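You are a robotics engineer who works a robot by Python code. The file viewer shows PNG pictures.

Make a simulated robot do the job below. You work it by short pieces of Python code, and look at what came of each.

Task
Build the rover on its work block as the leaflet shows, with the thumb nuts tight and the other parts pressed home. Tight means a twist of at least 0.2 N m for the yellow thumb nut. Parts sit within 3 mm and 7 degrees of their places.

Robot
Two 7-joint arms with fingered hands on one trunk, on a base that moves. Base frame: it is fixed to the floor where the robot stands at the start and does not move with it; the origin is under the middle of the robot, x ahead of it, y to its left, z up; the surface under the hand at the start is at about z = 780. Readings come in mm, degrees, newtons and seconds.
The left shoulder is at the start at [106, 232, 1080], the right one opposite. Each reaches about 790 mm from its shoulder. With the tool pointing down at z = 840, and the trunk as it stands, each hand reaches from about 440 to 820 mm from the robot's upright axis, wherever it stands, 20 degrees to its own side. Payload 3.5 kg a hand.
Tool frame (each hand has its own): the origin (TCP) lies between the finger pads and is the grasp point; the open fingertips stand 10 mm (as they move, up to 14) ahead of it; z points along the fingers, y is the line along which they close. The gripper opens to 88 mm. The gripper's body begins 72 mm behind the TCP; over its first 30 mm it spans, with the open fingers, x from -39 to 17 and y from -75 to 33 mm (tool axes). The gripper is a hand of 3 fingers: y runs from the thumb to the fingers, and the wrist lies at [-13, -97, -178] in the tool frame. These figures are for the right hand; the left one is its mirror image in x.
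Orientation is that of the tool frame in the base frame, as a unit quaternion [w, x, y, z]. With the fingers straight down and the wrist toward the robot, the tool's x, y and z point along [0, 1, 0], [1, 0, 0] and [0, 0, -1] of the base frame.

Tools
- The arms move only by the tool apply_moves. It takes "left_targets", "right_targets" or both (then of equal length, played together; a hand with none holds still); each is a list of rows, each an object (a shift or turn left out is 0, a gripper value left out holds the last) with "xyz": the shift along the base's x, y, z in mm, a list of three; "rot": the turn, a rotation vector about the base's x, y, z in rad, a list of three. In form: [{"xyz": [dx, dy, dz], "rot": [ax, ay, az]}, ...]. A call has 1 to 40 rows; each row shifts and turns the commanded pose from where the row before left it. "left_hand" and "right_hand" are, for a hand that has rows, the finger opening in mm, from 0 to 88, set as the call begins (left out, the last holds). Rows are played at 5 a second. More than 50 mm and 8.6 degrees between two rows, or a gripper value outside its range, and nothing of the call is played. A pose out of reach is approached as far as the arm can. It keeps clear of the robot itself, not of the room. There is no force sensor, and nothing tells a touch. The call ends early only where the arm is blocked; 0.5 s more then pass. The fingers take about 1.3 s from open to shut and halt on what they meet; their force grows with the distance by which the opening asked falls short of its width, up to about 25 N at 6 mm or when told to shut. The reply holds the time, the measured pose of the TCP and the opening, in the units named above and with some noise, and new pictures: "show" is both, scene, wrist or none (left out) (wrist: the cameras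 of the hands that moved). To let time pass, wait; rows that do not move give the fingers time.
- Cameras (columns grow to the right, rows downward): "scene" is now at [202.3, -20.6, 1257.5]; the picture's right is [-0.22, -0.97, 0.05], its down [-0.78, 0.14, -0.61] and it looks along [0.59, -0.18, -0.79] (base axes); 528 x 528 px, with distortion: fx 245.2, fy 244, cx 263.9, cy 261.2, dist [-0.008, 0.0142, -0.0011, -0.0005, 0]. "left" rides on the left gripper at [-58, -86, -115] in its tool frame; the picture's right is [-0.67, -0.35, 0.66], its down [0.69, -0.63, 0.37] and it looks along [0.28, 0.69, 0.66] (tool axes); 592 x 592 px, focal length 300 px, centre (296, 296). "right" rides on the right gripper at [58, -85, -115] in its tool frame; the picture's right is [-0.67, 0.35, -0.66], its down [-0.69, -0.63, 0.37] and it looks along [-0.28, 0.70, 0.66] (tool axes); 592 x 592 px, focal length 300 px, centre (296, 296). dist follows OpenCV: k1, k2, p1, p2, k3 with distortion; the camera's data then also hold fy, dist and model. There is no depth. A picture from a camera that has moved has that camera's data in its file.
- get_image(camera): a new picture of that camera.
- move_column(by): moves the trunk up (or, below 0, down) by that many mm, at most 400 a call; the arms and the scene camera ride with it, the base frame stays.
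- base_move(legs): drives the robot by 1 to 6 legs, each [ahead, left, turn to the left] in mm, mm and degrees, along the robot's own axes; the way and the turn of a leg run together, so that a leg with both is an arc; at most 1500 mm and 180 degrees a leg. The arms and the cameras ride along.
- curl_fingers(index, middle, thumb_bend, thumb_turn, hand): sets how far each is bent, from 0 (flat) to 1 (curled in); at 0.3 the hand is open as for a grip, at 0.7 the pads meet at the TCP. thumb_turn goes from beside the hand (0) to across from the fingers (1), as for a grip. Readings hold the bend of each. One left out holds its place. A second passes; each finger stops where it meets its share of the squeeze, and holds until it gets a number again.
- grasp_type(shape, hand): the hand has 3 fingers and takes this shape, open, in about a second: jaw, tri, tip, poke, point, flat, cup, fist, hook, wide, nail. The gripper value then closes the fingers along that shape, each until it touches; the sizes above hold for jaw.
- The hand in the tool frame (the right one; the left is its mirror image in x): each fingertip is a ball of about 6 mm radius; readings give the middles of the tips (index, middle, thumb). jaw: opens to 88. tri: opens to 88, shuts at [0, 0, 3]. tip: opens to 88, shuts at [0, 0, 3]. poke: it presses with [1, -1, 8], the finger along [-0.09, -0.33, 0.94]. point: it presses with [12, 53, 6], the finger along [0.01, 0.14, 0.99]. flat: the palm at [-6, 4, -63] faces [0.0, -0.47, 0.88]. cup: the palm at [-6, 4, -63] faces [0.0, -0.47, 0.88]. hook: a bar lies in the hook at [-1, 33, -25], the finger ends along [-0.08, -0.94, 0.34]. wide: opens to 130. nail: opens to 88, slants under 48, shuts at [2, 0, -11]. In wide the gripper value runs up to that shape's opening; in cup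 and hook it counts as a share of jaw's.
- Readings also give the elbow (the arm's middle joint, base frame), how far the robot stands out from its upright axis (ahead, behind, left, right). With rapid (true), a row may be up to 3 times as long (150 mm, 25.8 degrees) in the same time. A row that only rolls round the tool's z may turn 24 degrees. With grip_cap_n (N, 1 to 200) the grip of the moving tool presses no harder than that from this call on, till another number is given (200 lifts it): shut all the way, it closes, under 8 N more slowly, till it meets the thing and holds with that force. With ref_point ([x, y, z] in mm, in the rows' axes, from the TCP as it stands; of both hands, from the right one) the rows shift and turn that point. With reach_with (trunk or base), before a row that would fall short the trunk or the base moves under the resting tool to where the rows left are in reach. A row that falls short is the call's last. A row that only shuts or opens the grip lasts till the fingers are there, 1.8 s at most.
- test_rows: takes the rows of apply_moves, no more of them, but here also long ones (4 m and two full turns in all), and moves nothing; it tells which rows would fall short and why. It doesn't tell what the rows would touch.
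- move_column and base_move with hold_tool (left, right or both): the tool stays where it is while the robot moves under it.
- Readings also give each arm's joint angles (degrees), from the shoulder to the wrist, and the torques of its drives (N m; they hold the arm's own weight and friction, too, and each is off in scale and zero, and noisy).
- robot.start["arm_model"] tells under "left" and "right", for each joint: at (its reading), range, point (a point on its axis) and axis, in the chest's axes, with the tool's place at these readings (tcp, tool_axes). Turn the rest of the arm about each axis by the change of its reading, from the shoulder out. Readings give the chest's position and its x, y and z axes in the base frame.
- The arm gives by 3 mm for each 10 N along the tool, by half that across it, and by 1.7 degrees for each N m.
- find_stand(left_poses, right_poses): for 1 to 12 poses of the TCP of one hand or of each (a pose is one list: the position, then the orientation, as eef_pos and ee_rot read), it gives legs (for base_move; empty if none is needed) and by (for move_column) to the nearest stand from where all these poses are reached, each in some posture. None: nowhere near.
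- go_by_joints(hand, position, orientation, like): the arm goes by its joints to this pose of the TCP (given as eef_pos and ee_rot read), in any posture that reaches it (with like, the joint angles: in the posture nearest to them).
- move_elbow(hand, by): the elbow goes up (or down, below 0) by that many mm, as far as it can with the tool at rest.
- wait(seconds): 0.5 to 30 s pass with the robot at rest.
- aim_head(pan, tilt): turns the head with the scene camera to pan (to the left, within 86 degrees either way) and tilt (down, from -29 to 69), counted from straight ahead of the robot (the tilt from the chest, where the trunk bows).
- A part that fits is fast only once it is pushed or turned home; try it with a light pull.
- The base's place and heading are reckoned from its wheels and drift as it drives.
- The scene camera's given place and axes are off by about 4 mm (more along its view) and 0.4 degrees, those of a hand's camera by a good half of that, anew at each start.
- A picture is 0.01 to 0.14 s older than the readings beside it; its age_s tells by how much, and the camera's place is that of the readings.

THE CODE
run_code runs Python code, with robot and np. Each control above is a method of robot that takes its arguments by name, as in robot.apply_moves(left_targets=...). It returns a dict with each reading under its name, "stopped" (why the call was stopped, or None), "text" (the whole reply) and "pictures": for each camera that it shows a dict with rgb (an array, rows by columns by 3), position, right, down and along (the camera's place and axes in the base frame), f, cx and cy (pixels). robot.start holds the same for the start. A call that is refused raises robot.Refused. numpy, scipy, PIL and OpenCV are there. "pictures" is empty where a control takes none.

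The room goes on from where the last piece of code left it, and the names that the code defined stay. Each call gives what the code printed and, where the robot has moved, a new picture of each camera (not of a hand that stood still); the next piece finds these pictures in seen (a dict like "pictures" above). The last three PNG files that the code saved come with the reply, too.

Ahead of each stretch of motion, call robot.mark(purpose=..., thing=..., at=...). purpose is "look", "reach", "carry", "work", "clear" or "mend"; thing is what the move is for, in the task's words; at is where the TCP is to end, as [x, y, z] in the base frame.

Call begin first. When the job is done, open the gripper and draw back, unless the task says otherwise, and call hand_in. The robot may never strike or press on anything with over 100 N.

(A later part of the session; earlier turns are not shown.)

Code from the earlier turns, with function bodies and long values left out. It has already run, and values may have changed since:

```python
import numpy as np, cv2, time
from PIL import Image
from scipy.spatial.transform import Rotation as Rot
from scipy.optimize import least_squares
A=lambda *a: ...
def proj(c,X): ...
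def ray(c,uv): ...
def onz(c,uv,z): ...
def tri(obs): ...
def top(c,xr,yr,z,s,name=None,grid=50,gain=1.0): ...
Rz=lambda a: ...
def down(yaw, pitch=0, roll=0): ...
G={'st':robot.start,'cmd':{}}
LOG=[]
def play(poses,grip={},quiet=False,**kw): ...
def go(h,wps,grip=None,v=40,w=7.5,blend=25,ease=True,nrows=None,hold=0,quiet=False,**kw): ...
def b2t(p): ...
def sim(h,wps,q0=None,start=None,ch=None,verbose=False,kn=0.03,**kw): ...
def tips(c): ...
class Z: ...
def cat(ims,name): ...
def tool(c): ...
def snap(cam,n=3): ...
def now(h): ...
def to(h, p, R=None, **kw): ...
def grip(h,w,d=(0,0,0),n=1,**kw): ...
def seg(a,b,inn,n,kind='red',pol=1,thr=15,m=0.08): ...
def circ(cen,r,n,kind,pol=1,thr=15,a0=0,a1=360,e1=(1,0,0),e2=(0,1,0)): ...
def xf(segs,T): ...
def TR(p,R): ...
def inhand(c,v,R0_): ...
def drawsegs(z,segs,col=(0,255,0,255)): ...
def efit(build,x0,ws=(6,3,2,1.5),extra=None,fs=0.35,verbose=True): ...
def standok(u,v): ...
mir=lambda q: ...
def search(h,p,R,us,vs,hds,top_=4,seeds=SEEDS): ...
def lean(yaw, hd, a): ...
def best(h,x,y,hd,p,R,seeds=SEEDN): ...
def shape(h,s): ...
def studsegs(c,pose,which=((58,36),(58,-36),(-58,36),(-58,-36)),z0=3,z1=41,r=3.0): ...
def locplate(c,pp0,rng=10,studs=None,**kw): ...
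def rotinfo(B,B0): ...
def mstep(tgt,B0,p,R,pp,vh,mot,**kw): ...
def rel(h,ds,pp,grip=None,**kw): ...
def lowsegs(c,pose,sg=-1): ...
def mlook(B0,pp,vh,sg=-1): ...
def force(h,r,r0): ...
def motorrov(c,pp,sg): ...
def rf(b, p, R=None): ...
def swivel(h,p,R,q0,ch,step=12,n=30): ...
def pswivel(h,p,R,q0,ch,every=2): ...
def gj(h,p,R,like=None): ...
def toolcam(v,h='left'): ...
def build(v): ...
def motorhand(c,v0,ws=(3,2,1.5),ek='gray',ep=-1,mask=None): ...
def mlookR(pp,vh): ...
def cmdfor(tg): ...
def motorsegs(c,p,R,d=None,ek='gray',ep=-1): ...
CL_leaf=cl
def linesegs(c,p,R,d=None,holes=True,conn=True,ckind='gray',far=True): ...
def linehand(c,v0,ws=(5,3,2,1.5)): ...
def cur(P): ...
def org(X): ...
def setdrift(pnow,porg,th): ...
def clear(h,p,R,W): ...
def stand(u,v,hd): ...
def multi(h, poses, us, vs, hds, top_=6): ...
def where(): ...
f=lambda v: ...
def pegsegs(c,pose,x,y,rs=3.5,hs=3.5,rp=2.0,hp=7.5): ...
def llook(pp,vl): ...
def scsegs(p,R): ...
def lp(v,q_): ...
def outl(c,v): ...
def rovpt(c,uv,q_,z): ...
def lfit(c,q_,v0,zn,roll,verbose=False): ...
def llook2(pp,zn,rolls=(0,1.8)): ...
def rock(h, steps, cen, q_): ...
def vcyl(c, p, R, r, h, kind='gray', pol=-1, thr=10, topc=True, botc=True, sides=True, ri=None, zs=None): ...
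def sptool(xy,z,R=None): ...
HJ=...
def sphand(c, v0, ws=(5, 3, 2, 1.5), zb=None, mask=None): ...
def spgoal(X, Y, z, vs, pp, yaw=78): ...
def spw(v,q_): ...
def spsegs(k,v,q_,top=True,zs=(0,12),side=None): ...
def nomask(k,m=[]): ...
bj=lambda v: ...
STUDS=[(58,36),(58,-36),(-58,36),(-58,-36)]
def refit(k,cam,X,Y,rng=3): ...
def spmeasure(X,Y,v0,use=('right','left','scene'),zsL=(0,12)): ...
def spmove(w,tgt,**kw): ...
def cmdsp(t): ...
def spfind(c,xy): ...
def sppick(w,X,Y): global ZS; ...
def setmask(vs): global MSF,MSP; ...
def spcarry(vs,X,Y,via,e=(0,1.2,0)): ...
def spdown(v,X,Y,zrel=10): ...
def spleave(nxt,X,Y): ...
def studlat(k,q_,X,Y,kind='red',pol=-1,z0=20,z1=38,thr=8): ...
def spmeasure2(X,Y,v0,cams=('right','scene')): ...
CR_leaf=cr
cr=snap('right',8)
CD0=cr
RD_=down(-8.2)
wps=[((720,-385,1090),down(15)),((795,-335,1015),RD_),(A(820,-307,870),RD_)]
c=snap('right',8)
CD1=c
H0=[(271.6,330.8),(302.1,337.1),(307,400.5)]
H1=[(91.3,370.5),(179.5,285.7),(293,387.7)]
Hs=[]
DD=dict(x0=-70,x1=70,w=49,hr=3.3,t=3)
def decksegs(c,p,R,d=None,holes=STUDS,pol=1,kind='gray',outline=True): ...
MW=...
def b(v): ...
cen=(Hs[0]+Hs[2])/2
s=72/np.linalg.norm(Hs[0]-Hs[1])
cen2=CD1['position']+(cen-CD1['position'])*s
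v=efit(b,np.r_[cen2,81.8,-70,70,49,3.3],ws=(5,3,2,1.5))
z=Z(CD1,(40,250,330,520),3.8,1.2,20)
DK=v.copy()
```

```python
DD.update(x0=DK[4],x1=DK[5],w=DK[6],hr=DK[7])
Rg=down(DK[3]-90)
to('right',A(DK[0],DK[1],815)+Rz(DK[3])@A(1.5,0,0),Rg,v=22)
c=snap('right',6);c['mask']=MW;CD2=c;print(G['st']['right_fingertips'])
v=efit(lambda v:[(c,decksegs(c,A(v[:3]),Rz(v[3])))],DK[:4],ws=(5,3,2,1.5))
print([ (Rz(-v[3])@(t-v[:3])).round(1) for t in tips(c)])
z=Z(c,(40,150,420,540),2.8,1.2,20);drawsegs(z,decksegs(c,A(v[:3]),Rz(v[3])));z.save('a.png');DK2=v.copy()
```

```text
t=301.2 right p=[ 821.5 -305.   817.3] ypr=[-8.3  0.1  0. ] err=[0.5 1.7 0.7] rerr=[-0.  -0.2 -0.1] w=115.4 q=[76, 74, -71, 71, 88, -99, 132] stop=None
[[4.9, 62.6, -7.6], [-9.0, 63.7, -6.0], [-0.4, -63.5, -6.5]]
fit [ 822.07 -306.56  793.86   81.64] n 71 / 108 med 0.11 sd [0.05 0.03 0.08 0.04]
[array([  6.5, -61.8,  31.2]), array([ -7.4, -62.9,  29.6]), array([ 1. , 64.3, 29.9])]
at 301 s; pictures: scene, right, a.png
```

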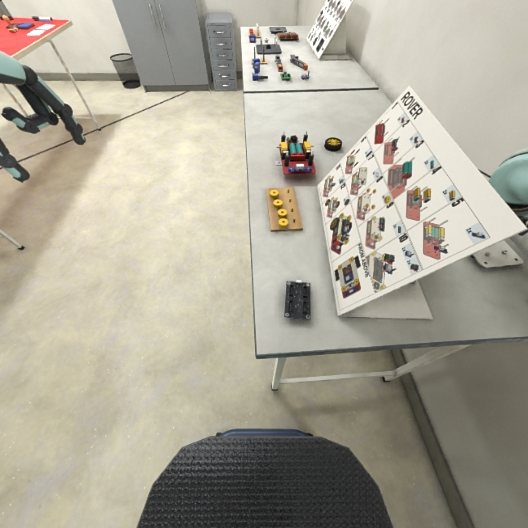

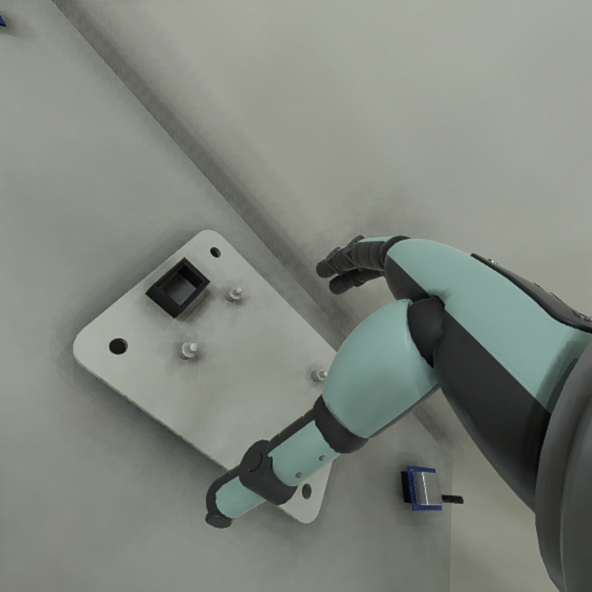

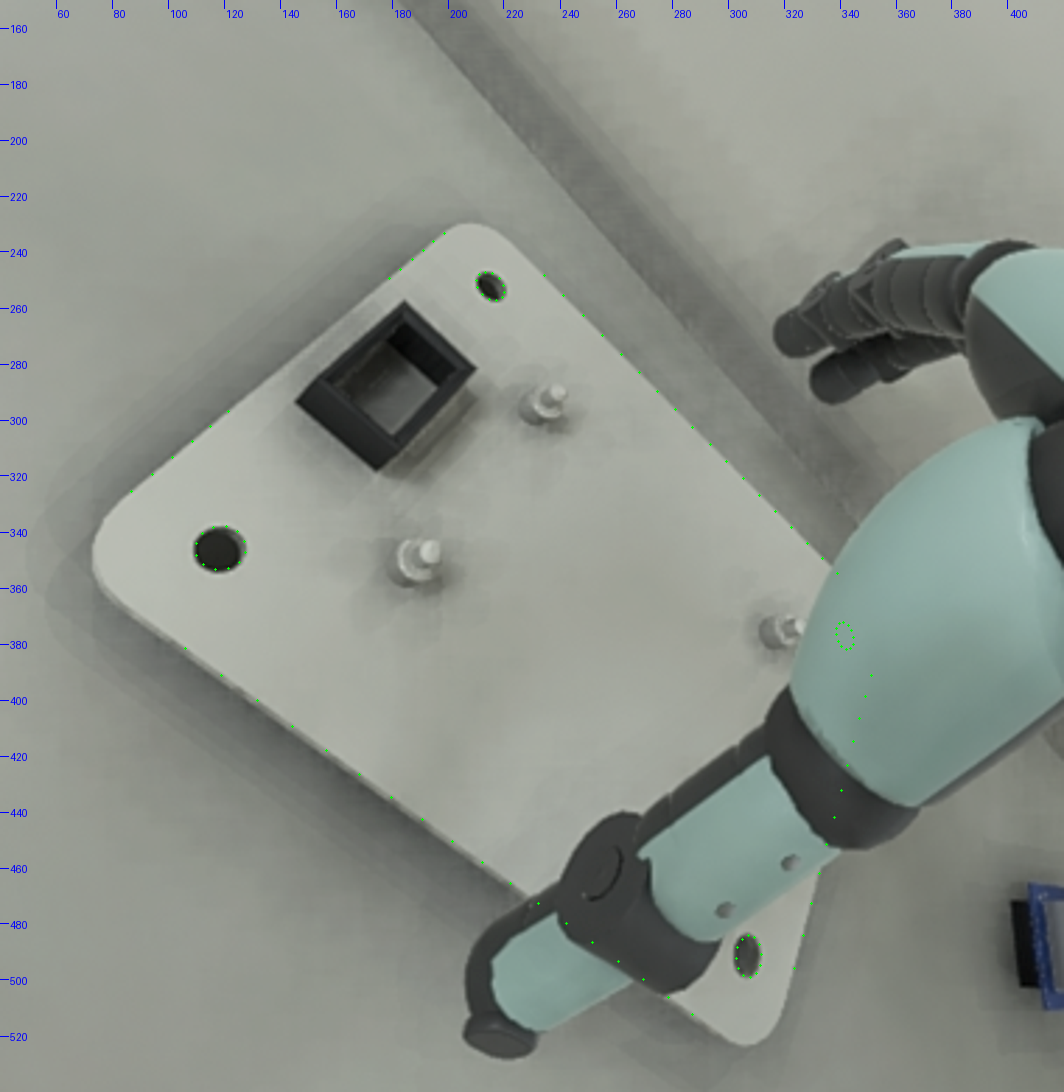

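```python
pc,Rc=G['cmd']['right'];pn,_=now('right');d=Rz(DK2[3])@A(0.5,-1.0,0)
play({'right':[(pc+d+A(0,0,k*(790.7-pn[2])),Rc) for k in (0.3,0.75,1)]})
grip('right',0,grip_cap_n=200)
c=snap('right',5);c['mask']=MW
Z(c,(40,150,420,560),2.6,1.2,20).save('a.png')
print(G['st']['right_bend'])
```

```text
t=302.2 right p=[ 822.6 -306.3  790.4] ypr=[-8.3  0.  -0.1] err=[ 0.6 -0.   0.4] rerr=[-0.1 -0.1 -0.1] w=115.4 q=[74, 72, -71, 69, 85, -96, 132] stop=None
t=303.7 right p=[ 823.2 -307.2  791.9] ypr=[-8.3  0.1  0.1] err=[ 1.2 -0.9  1.9] rerr=[ 0.1 -0.2 -0.1] w=93.1 q=[74, 72, -71, 69, 85, -96, 132] stop=None
tips [[5.1, 50.7, 2.2], [-8.4, 51.5, 1.8], [0.7, -55.2, -1.0]]
[0.3, 0.29, 0.38, 0.97]
at 304 s; pictures: scene, right, a.png
```

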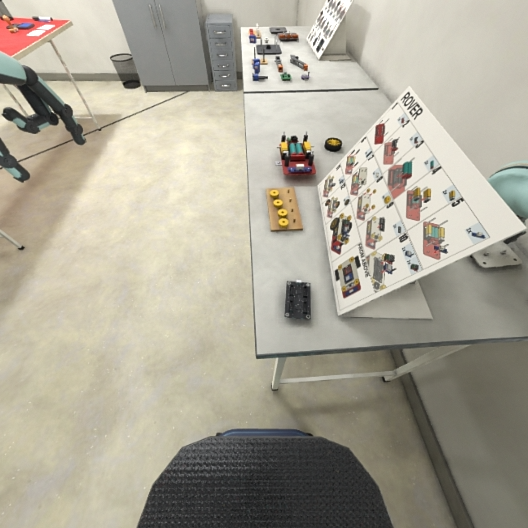

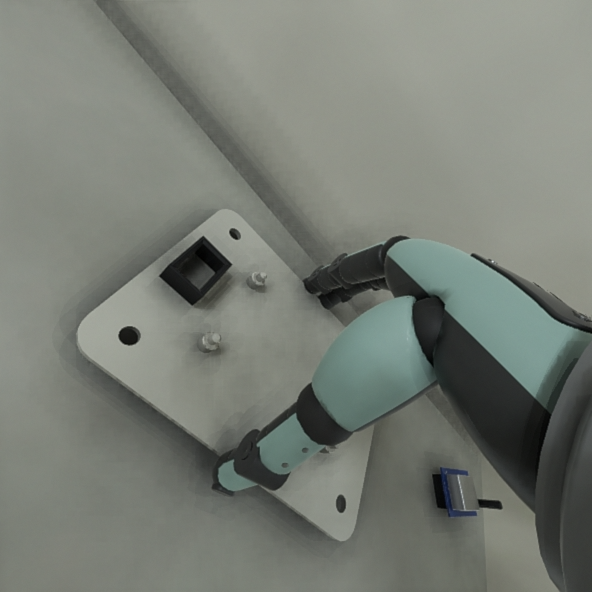

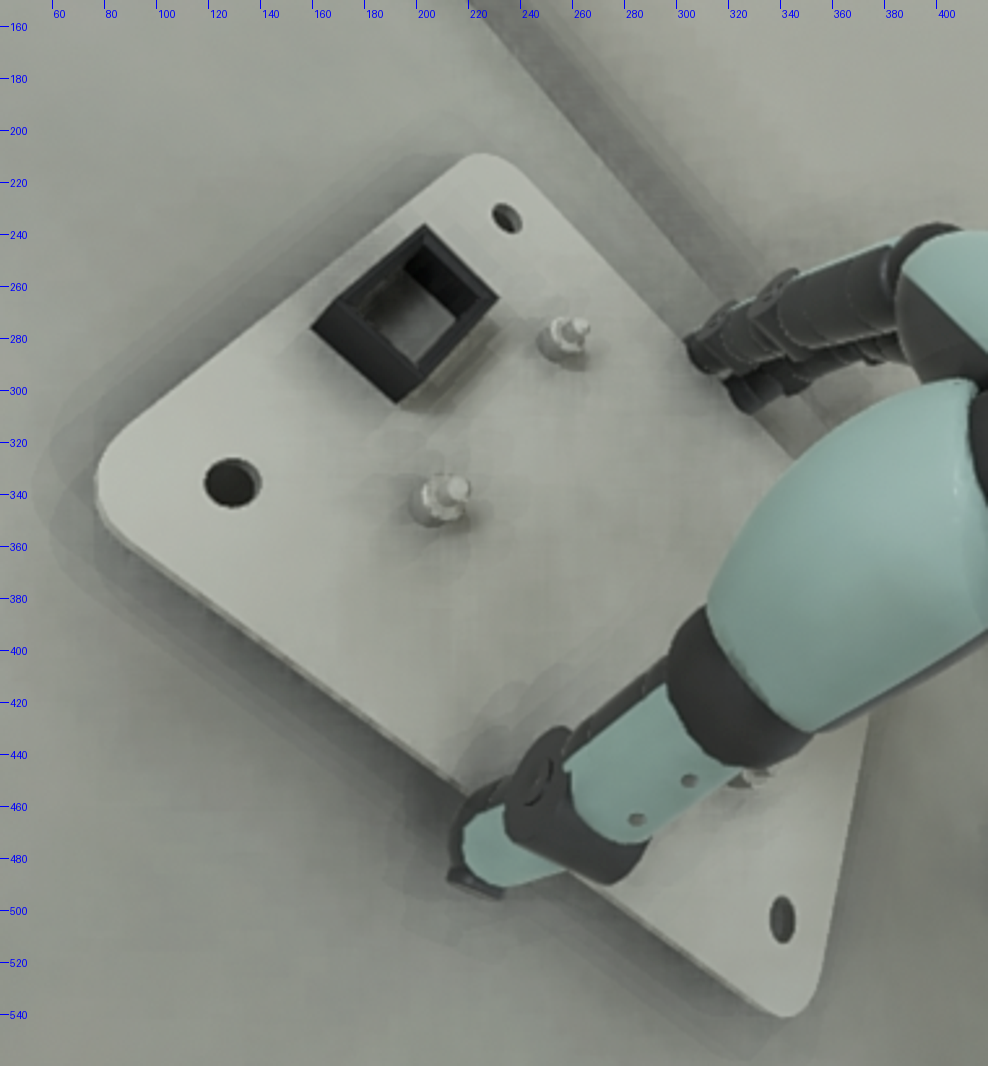

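```python
robot.mark(purpose='carry',thing='deck',at=[488,172,843])
pc,Rc=G['cmd']['right']
play({'right':[(pc+A(0,0,k),Rc) for k in (3,9,15)]})
RK0=np.diag([1.,-1,-1])
MWD=[[(592,270),(400,232),(340,250),(300,278),(304,297),(325,312),(350,318),(312,370),(296,395),(256,428),(240,432),(232,455),(210,468),(208,492),(234,498),(260,488),(280,494),(292,474),(342,452),(356,434),(440,400),(592,592)]]
def deckhand(c,v0,ws=(5,3,2,1.5),pol=1,outline=True,holes=((58,36),(58,-36),(-58,36))):
    c2=nomask(c,MWD);b=lambda v:[(c2,decksegs(c2,*inhand(c2,v,RK0),holes=holes,pol=pol,outline=outline))]
    v=efit(b,A(v0),ws=ws);return v,b,inhand(c2,v,RK0)
c=snap('right',6);print(G['st']['right_fingertips'])
vd,bb,(p,R)=deckhand(c,A(-1.5,-2,-2,0,0,0))
z=Z(c,(40,150,420,560),2.6,1.2,20);drawsegs(z,bb(vd)[0][1]);z.save('a.png');CD3=c
```

```text
t=304.8 right p=[ 823.4 -306.5  805.9] ypr=[-8.2  0.  -0.1] err=[ 1.4 -0.2  0.9] rerr=[-0.1 -0.1 -0. ] w=18.0 q=[75, 74, -71, 70, 86, -98, 132] stop=None
[[6.3, 7.9, 0.0], [-8.6, 9.3, 0.1], [0.6, 4.2, -5.8]]
fit [ 0.06 -4.25 -6.37 -0.02  3.51 -1.13] n 12 / 96 med 0.04 sd [0.2  0.24 0.33 0.43 0.54 0.28]
at 305 s; pictures: scene, right, a.png
```

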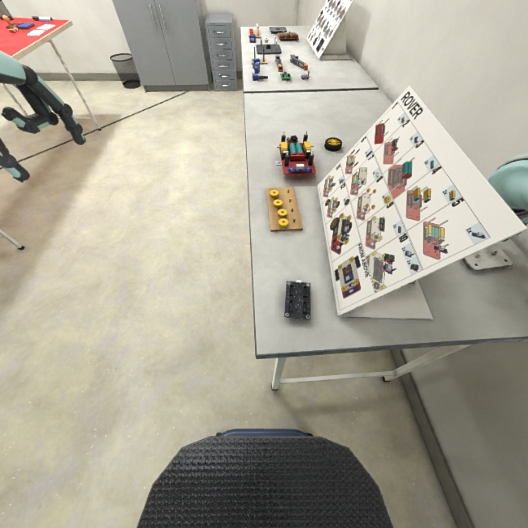

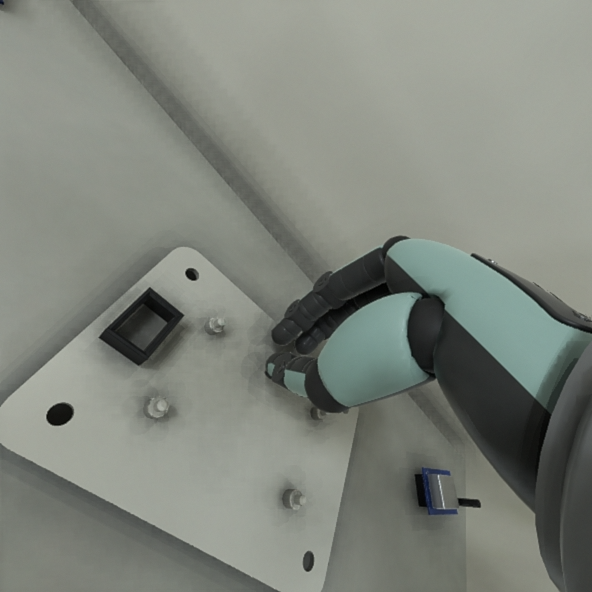

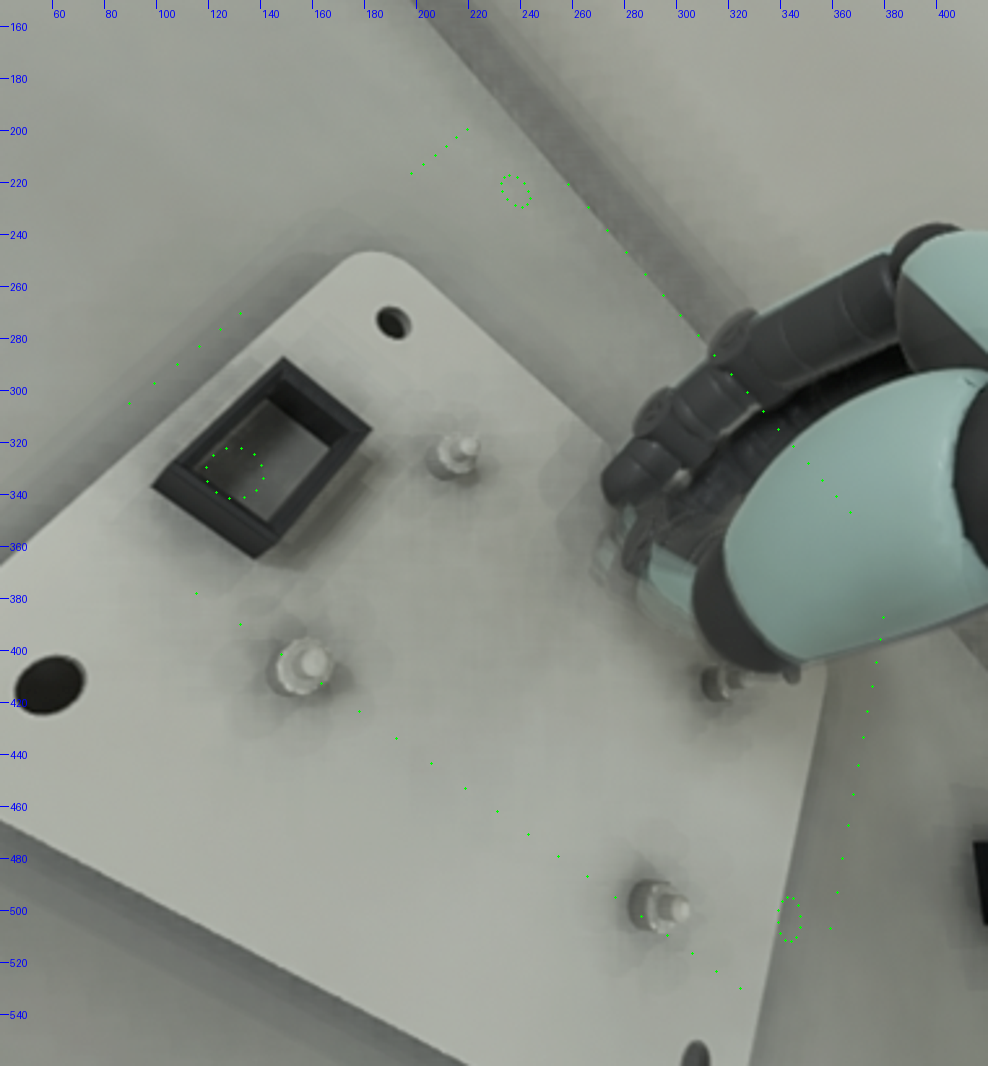

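```python
c=snap('right',6)
def pnp(c,pts,uvs,v0):
    f=lambda v:np.concatenate([proj(c,inhand(c,v,RK0)[0]+inhand(c,v,RK0)[1]@A(P))-A(u) for P,u in zip(pts,uvs)])
    s=least_squares(f,A(v0));return s.x.round(2),np.abs(s.fun).max()
print('at closing',pnp(c,[(58,36,0),(58,-36,0),(-58,36,0)],[(129.5,335.7),(235,234),(341,503.3)],[0,0,-2,0,0,0]))
v,e=pnp(c,[(58,36,0),(58,-36,0),(-58,36,0)],[(59.3,413.5),(191.3,274),(308,561)],[0,-35,12,0,0,0]);print('now',v,e)
p,R=inhand(c,v,RK0);c['mask']=HJ+[[(262,355),(330,355),(330,415),(262,400)]]
w=efit(lambda w:[(c,decksegs(c,A(w[:3]),Rz(w[3]),holes=((58,36),(58,-36),(-58,36))))],np.r_[p,np.degrees(np.arctan2(R[1,0],R[0,0]))],ws=(6,3,2,1.5));DK3=w.copy()
print(DK2,G['st']['right_fingertips'],b2t(org(w[:3])))
z=Z(c,(0,220,420,592),2.6,1.2,20);drawsegs(z,decksegs(c,A(w[:3]),Rz(w[3])));z.save('a.png')
cs=snap('scene',4);Z(cs,(400,200,528,330),7,1.2,20).save('b.png')
```

```text
at closing (array([-1.55, -2.56, -0.48, -1.16, -0.63,  0.26]), np.float64(8.76411831995938e-10))
now [ -2.18 -27.45  12.48  -0.14   0.1   -2.02] 3.637978807091713e-12
fit [ 795.86 -304.95  793.19   83.66] n 79 / 96 med 0.16 sd [0.02 0.02 0.06 0.03]
[ 822.07 -306.56  793.86   81.64] [[6.3, 7.9, 0.0], [-8.6, 9.3, 0.1], [0.6, 4.2, -5.8]] [-115.76  220.45  793.19]
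at 305 s; pictures: a.png, b.png
```

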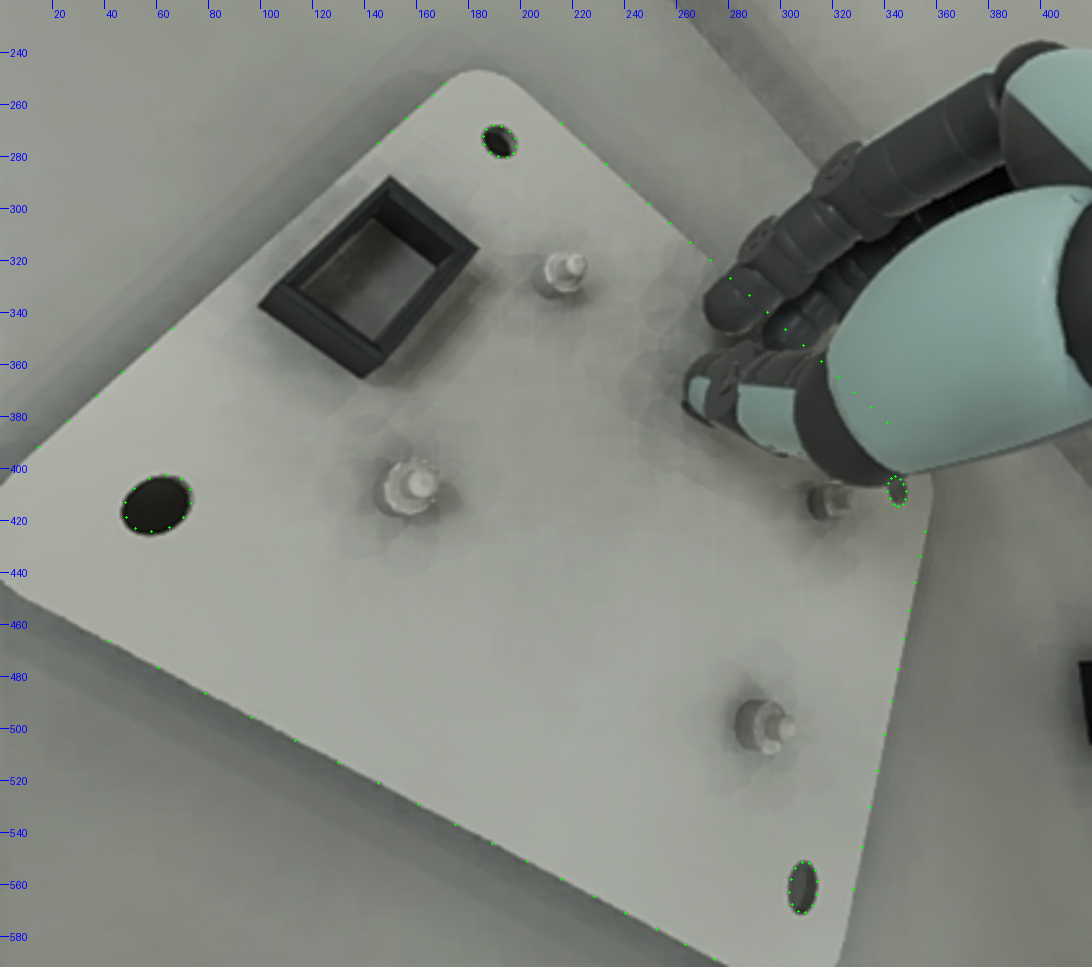

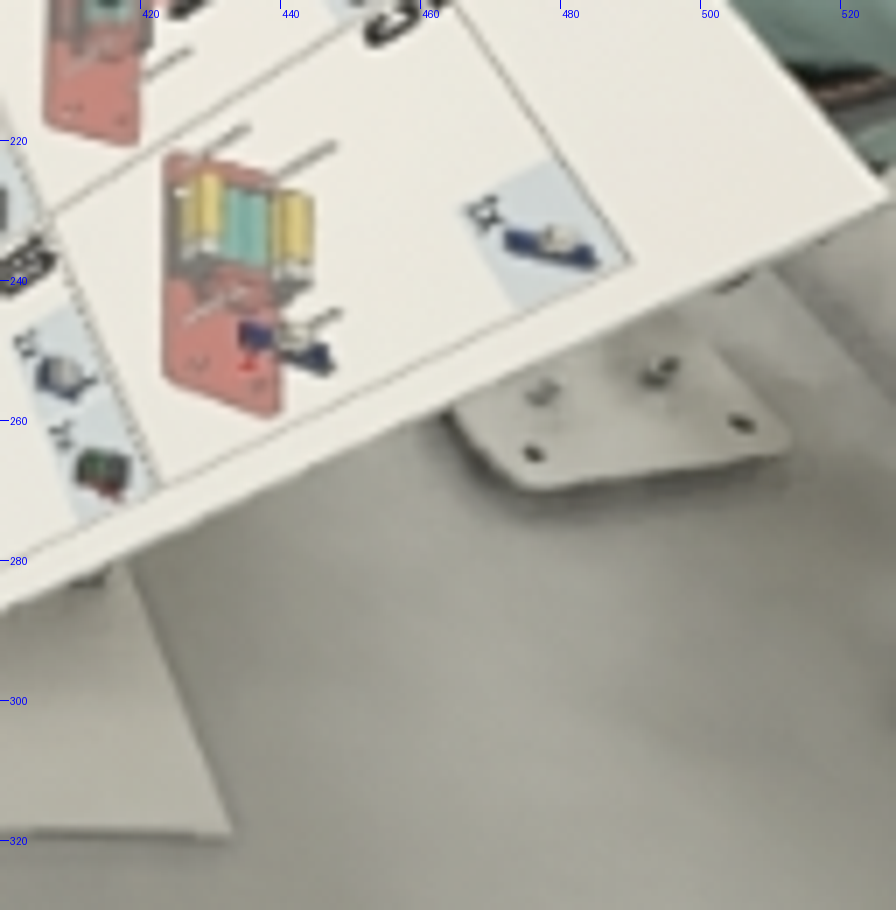

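```python
def toolpt(c,uv,x):
    pt,Rt=tool(c);o=Rt.T@(c['position']-pt);d=Rt.T@ray(c,A(uv));return (o+d*(x-o[0])/d[0]).round(1)
pt,Rt=tool(c)
print('thumb tip px',proj(c,pt+Rt@A(0.7,-55.2,-1)),'index',proj(c,pt+Rt@A(5.1,50.7,2.2)))
print('thumb IP (side face x=7)',toolpt(c,(245,451),7),'ring',toolpt(c,(325,417),0),'nail',toolpt(c,(222,490),0))
print('index DIP',toolpt(c,(321,272),11),'PIP',toolpt(c,(341,259),12),'MCP',toolpt(c,(398,245),14))
print('open115: thumb IP',toolpt(c,(255,460),7),'tip px',proj(c,pt+Rt@A(-0.4,-63.5,-6.5)))
print('table height by tips: closure TCP z',791.9,'index bottom',791.9-2.2-6)
for r in LOG[-4:]: print(r['t'],r['right_gripper_width'],r['right_fingertips'],r['right_bend'],r['right_joint torques'])
print(force('right',LOG[-2],LOG[-3]))
```

```text
thumb tip px [225.55 471.11] index [307.73 286.18]
thumb IP (side face x=7) [  7.  -51.9 -19. ] ring [  0.  -38.1 -42.6] nail [  0.  -61.   -3.5]
index DIP [ 11.   44.3 -16.9] PIP [ 12.   43.3 -32.4] MCP [ 14.   19.6 -69.3]
open115: thumb IP [  7.  -54.7 -26.8] tip px [223.4  499.63]
table height by tips: closure TCP z 791.9 index bottom 783.6999999999999
301.2 115.4 [[4.9, 62.6, -7.6], [-9.0, 63.7, -6.0], [-0.4, -63.5, -6.5]] [0.2, 0.21, 0.0, 1.0] [13.41, 5.89, 4.94, -0.37, -0.57, -0.19, 0.0]
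302.2 115.4 [[4.9, 62.6, -7.6], [-9.0, 63.7, -6.0], [-0.4, -63.5, -6.5]] [0.2, 0.21, 0.0, 1.0] [13.36, 5.93, 4.82, -0.39, -0.52, -0.19, -0.01]
303.7 93.1 [[5.1, 50.7, 2.2], [-8.4, 51.5, 1.8], [0.7, -55.2, -1.0]] [0.3, 0.29, 0.38, 0.97] [9.97, 4.44, 3.26, 0.01, 0.33, -0.08, -0.11]
304.8 18.0 [[6.3, 7.9, 0.0], [-8.6, 9.3, 0.1], [0.6, 4.2, -5.8]] [0.71, 0.7, 0.85, 1.0] [13.59, 6.19, 4.68, -0.31, -0.6, -0.32, 0.02]
[-1.4 -1.8 -5.7]
at 305 s; pictures: none, as the robot has not moved
```

```python
robot.mark(purpose='mend',thing='deck',at=[796,-305,791])
Rg=down(DK3[3]-90,2.5);print((Rg@A(0,-55,-1)).round(1),(Rg@A(0,51,2)).round(1))
pg=A(DK3[0],DK3[1],0)+Rz(DK3[3])@A(1.5,0,0)
pn,Rn=now('right')
wps=[(pn+A(-5,0,10),None),(pg+A(0,0,815),Rg)]
sim('right',wps+[(pg+A(0,0,790),Rg)])
```

```text
[-54.7   6.1  -1.4] [50.7 -5.6  0.2]
sim right rows 3 ok True clear leaf/wall/table [38. 67. 55.] jointmargin 34 q [  73.   72.  -71.   75.   83. -100.  138.] elbow [ 676. -581. 1042.]
at 305 s; pictures: none, as the robot has not moved
```

```python
pc,Rc=G['cmd']['right'];e=pc-pn
go('right',[(wps[0][0]+e,None),(wps[1][0]+e,Rg)],grip=112,v=10,blend=4,hold=3)
c=snap('right',6);c['mask']=MW;print(G['st']['right_fingertips'],G['st']['right_bend'])
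v=efit(lambda v:[(c,decksegs(c,A(v[:3]),Rz(v[3])))],DK3,ws=(5,3,2,1.5))
print([ (Rz(-v[3])@(t-v[:3])).round(1) for t in tips(c)])
z=Z(c,(40,150,420,540),2.6,1.2,20);drawsegs(z,decksegs(c,A(v[:3]),Rz(v[3])));z.save('a.png');DK4=v.copy()
```

```text
t=307.1 right p=[ 796.2 -303.1  815.4] ypr=[-6.4  2.3  0.1] err=[1.4 0.3 1. ] rerr=[ 0.1  0.2 -0.1] w=112.4 q=[77, 75, -74, 78, 86, -102, 139] stop=None
[[6.1, 61.6, -5.2], [-8.4, 62.4, -4.2], [0.0, -61.9, -5.6]] [0.22, 0.22, 0.0, 1.0]
fit [ 795.14 -304.6   793.67   83.73] n 72 / 108 med 0.11 sd [0.04 0.03 0.07 0.04]
[array([  7.5, -62.3,  29.5]), array([ -7. , -63.1,  28.5]), array([ 1.8, 61.2, 24.9])]
at 307 s; pictures: scene, right, a.png
```

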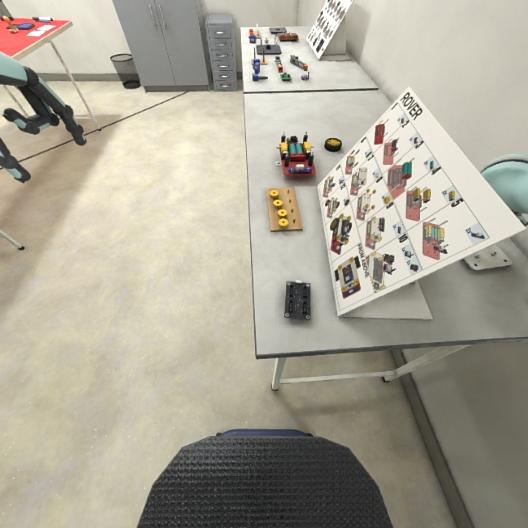

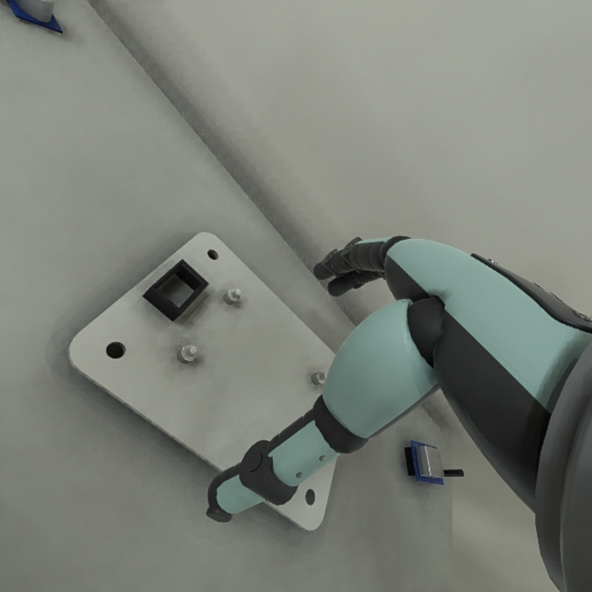

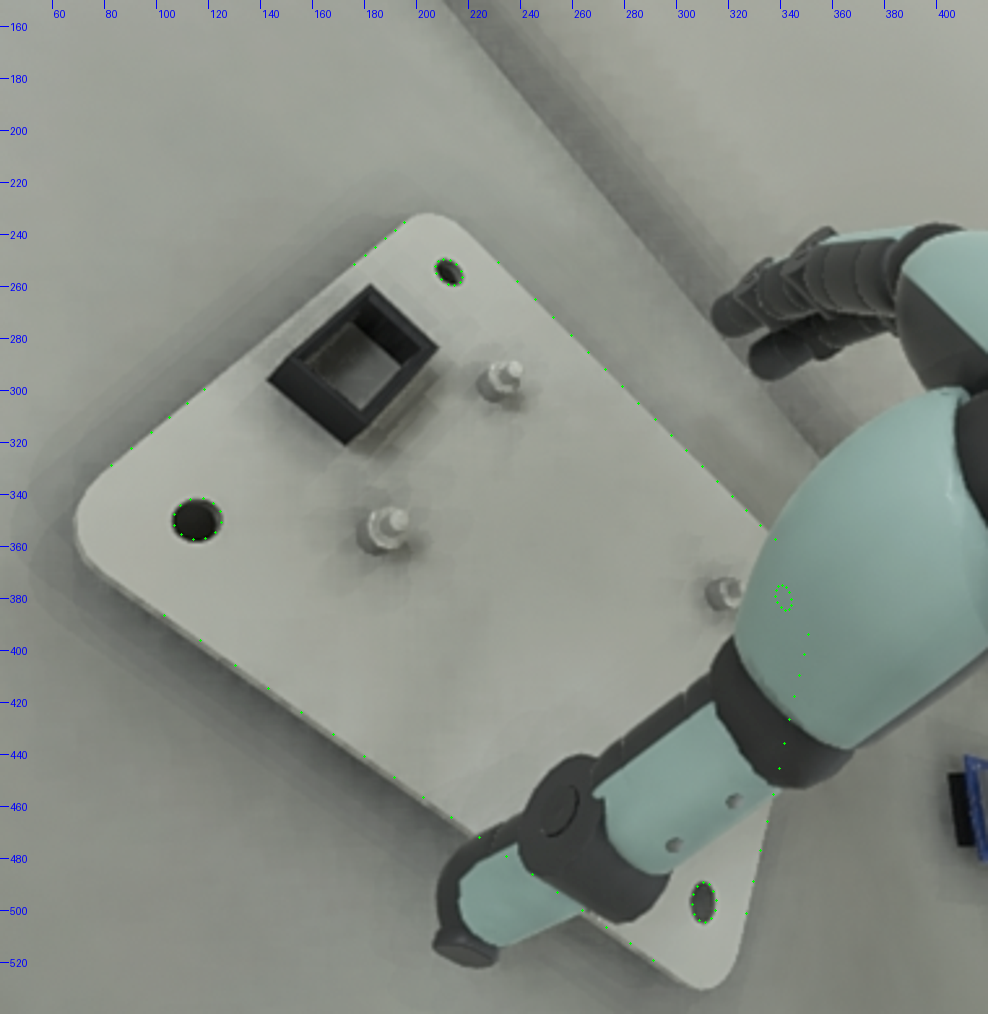

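```python
import inspect
from PIL import Image
c=snap('right');s=snap('scene')
cat([Image.fromarray(np.clip(c['rgb'],0,255).astype('uint8')),Image.fromarray(np.clip(s['rgb'],0,255).astype('uint8'))],'a.png')
print(DD,DK4,Rg, G['cmd']['right'])
```

```text
{'x0': np.float64(-69.49800129965107), 'x1': np.float64(71.5751458443901), 'w': np.float64(49.01038719635371), 'hr': np.float64(3.181129906563559), 't': 3} [ 795.14 -304.6   793.67   83.73] [[ 0.11  0.99  0.04]
 [ 0.99 -0.11 -0.  ]
 [ 0.    0.04 -1.  ]] (array([ 794.84, -303.47,  814.45]), array([[ 0.11,  0.99,  0.04],
       [ 0.99, -0.11, -0.  ],
       [ 0.  ,  0.04, -1.  ]]))
at 307 s; pictures: a.png
```

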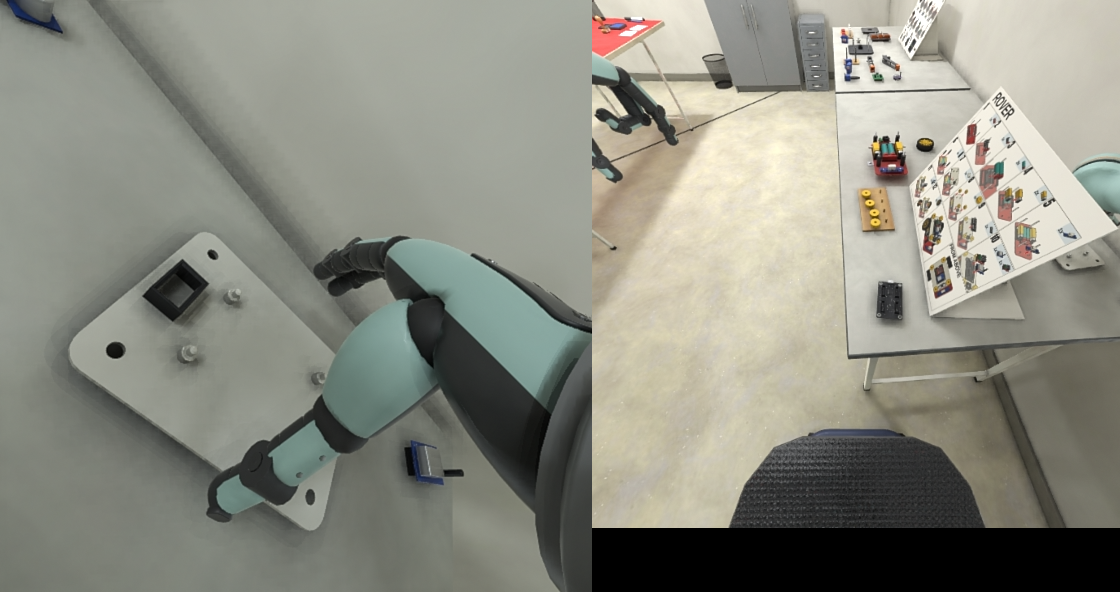

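```python
print(type(CL_leaf),type(CR_leaf))
s=snap('scene',5)
Z(s,(300,80,528,330),6,1.0,0).save('a.png') if False else None
im=Image.fromarray(np.clip(CL_leaf['rgb'],0,255).astype('uint8')).resize((1184,1184),Image.LANCZOS);im.save('a.png')
im=Image.fromarray(np.clip(CR_leaf['rgb'],0,255).astype('uint8')).resize((1184,1184),Image.LANCZOS);im.save('b.png')
```

```text
<class 'dict'> <class 'dict'>
at 307 s; pictures: a.png, b.png
```

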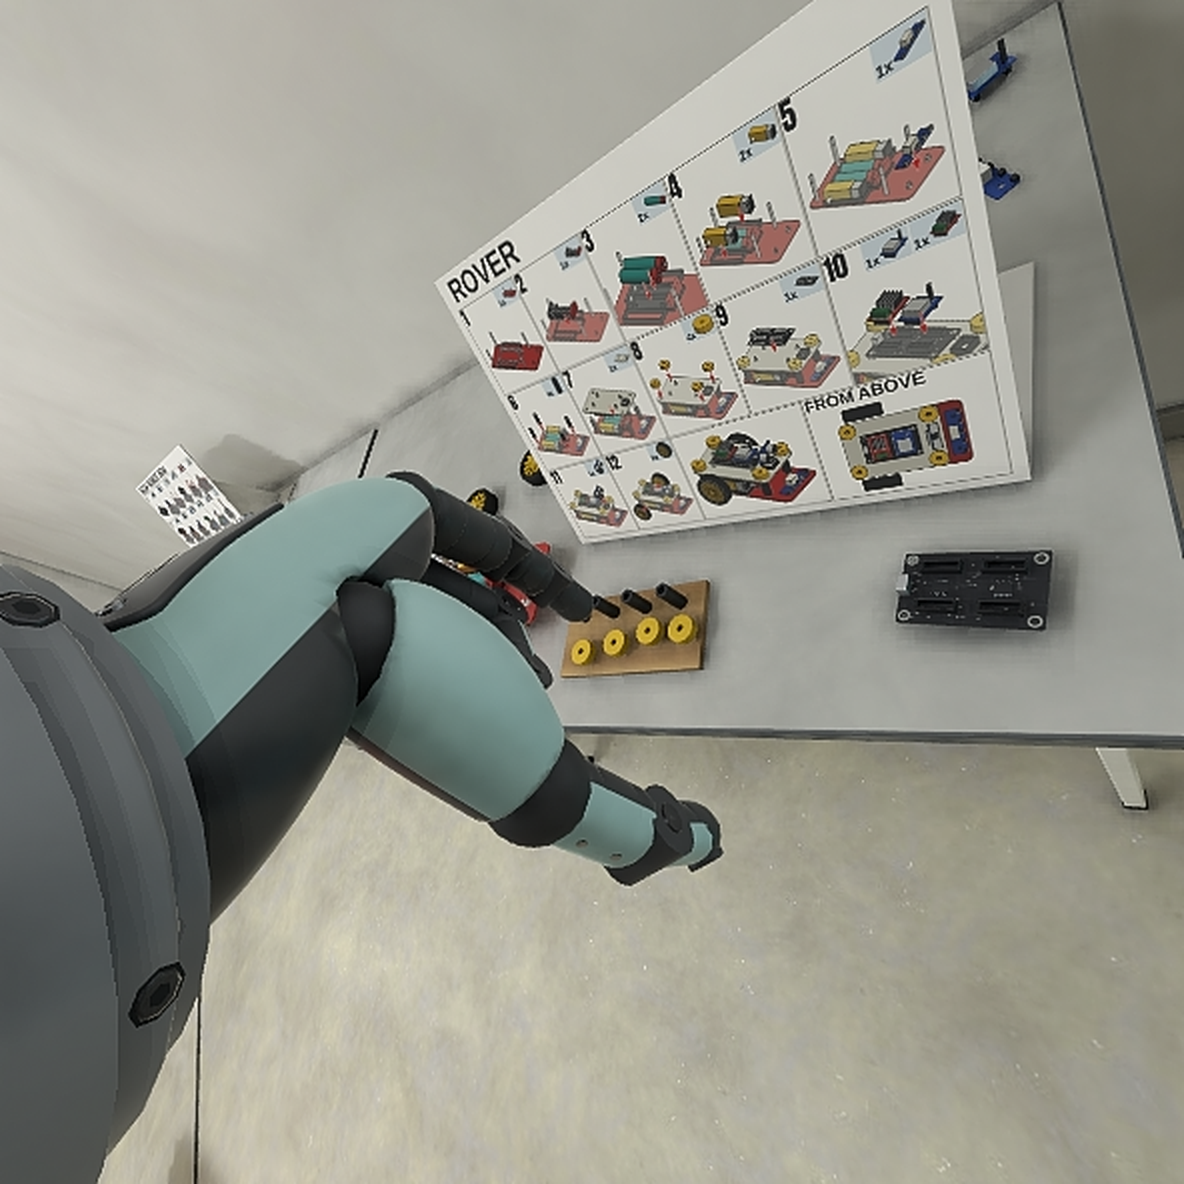

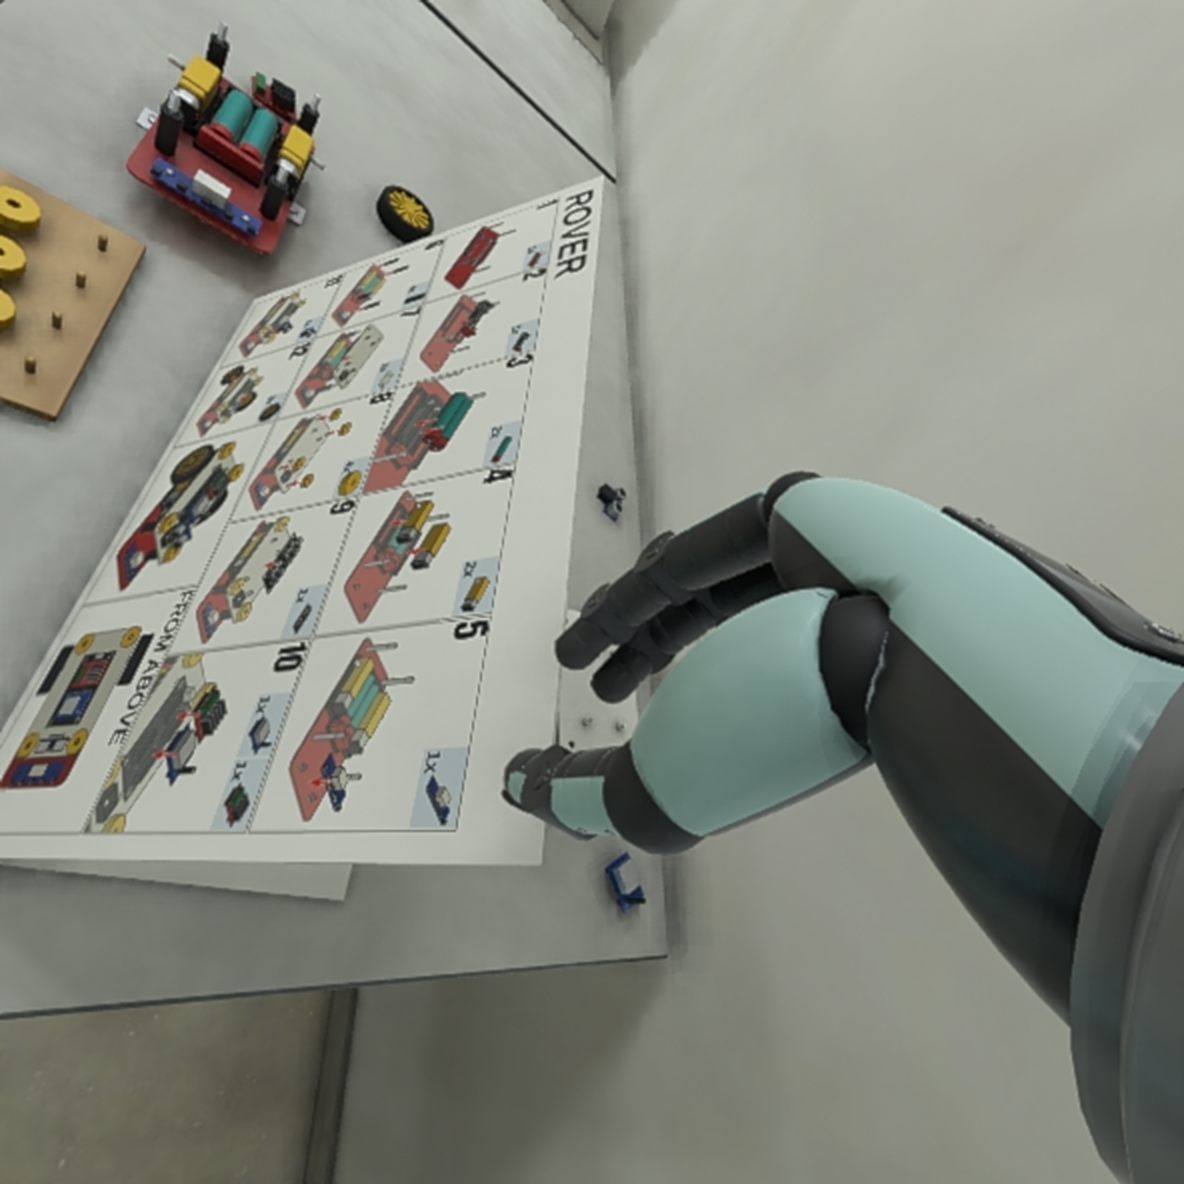

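```python
s=G['st']; print(s['right_fingertips']); print(now('right'))
for r in LOG[-12:]:
    print(r['t'],np.round(r['right_eef_pos'],1),r['right_gripper_width'],r['right_fingertips'])
```

```text
[[6.1, 61.6, -5.2], [-8.4, 62.4, -4.2], [0.0, -61.9, -5.6]]
(array([ 796.22, -303.13,  815.45]), array([[ 0.11,  0.99,  0.04],
       [ 0.99, -0.11, -0.  ],
       [ 0.  ,  0.04, -1.  ]]))
281.4 [440.3 124.9 841.9] 5.4 [[4.7, 6.4, 2.7], [-8.7, 8.2, 3.0], [-1.5, -11.2, 3.3]]
282.9 [440.4 125.  841.7] 21.8 [[5.5, 18.2, 3.7], [-10.2, 18.7, 4.0], [0.4, -19.0, 2.8]]
287.0 [ 434.   -32.5 1089.9] 21.8 [[5.5, 18.2, 3.7], [-10.2, 18.7, 4.0], [0.4, -19.0, 2.8]]
293.6 [ 520.2 -392.4 1091.3] 21.8 [[5.5, 18.2, 3.7], [-10.2, 18.7, 4.0], [0.4, -19.0, 2.8]]
295.2 [ 558.8 -351.5 1090. ] 21.8 [[5.5, 18.2, 3.7], [-10.2, 18.7, 4.0], [0.4, -19.0, 2.8]]
296.1 [ 558.4 -349.8 1089.9] 128.1 [[4.8, 69.0, -11.0], [-10.1, 67.6, -8.7], [-1.3, -69.2, -11.4]]
300.0 [ 822.5 -308.3  868.8] 115.4 [[4.9, 62.6, -7.6], [-9.0, 63.7, -6.0], [-0.4, -63.5, -6.5]]
301.2 [ 823.  -307.4  818.4] 115.4 [[4.9, 62.6, -7.6], [-9.0, 63.7, -6.0], [-0.4, -63.5, -6.5]]
302.2 [ 825.8 -307.6  790.7] 115.4 [[4.9, 62.6, -7.6], [-9.0, 63.7, -6.0], [-0.4, -63.5, -6.5]]
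303.7 [ 823.9 -307.5  793.9] 93.1 [[5.1, 50.7, 2.2], [-8.4, 51.5, 1.8], [0.7, -55.2, -1.0]]
304.8 [ 823.  -307.5  806.3] 18.0 [[6.3, 7.9, 0.0], [-8.6, 9.3, 0.1], [0.6, 4.2, -5.8]]
307.1 [ 797.9 -304.7  816.4] 112.4 [[6.1, 61.6, -5.2], [-8.4, 62.4, -4.2], [0.0, -61.9, -5.6]]
at 307 s; pictures: none, as the robot has not moved
```

```python
robot.mark(purpose='mend',thing='deck',at=[796,-303.5,790.5])
pn,Rn=now('right');pc,Rc=G['cmd']['right']
r0=G['st']
r=go('right',[(pc+A(0,0,790.6-pn[2]),Rc)],v=14,hold=1)
print(r['right_fingertips'],force('right',r,r0))
c=snap('right');v,b,(pw,Rw)=deckhand(c,A(*(tool(c)[1].T@(DK4[:3]-tool(c)[0])),*np.degrees(Rot.from_matrix(tool(c)[1].T@Rz(DK4[3])@RK0.T).as_rotvec())))
print(pw,Rot.from_matrix(Rw).as_euler('ZYX',degrees=True),(tips(c)-pw)@Rw)
```

```text
t=308.1 right p=[ 795.8 -304.7  790.1] ypr=[-6.4  2.3 -0. ] err=[ 1.  -1.2  0.5] rerr=[-0.   0.2 -0.1] w=112.3 q=[75, 73, -74, 76, 84, -99, 139] stop=None
[[6.1, 61.6, -5.2], [-8.4, 62.4, -4.2], [0.0, -61.9, -5.6]] [0.3 0.4 0.4]
fit [-0.97 -0.86 -3.35  2.17 -0.17 -0.17] n 76 / 96 med 0.15 sd [0.03 0.05 0.07 0.09 0.09 0.04]
[ 794.73 -305.5   793.42] [83.76  0.21 -0.1 ] [[  6.87 -62.37   4.23]
 [ -7.63 -63.16   3.22]
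 [  1.15  61.07  -0.05]]
at 308 s; pictures: scene, right
```

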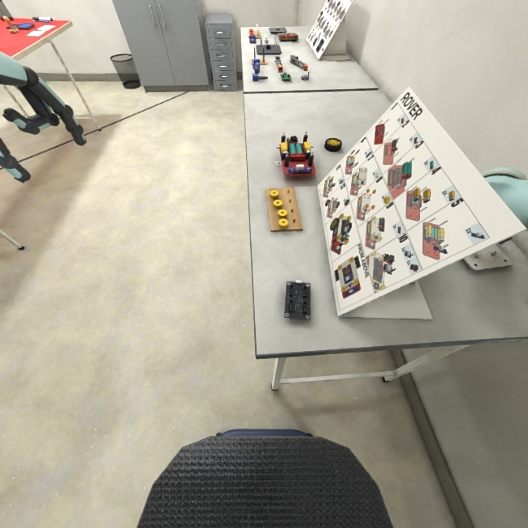

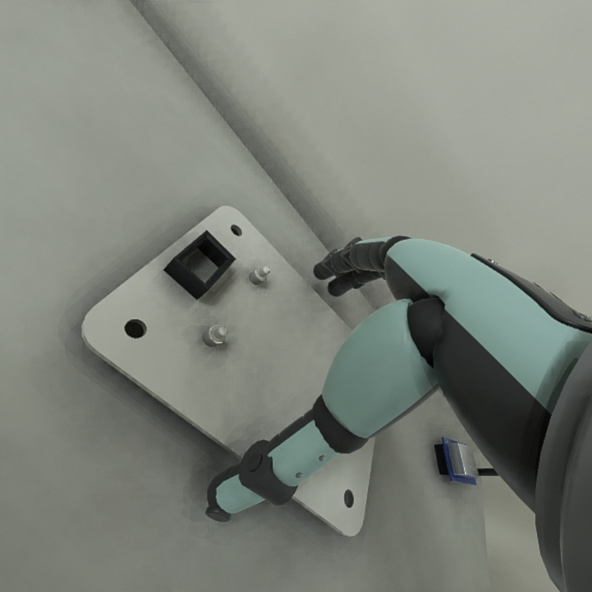

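```python
r0=G['st']
r=grip('right',85,n=3,grip_cap_n=13)
print(force('right',r,r0))
c=snap('right');v,b,(pw,Rw)=deckhand(c,v)
print(pw,Rot.from_matrix(Rw).as_euler('ZYX',degrees=True),(tips(c)-pw)@Rw)
```

```text
t=309.8 right p=[ 796.  -303.1  794.7] ypr=[-6.5  3.3  0.2] err=[1.1 0.4 5.1] rerr=[ 0.1 -0.8 -0.1] w=83.9 q=[75, 73, -74, 76, 83, -100, 139] stop=None
tips [[4.6, 46.5, 3.2], [-10.8, 52.9, 1.1], [-0.2, -47.6, 2.3]]
[ -0.8  -1.  -10.2]
fit [-1.37  5.46  2.07  3.31 -0.42  0.29] n 75 / 96 med 0.15 sd [0.03 0.06 0.07 0.09 0.1  0.05]
[ 801.35 -305.03  792.96] [83.26  0.25  0.03] [[  6.17 -41.     1.28]
 [ -9.21 -47.35   3.64]
 [  0.91  52.96  -3.28]]
at 310 s; pictures: scene, right
```

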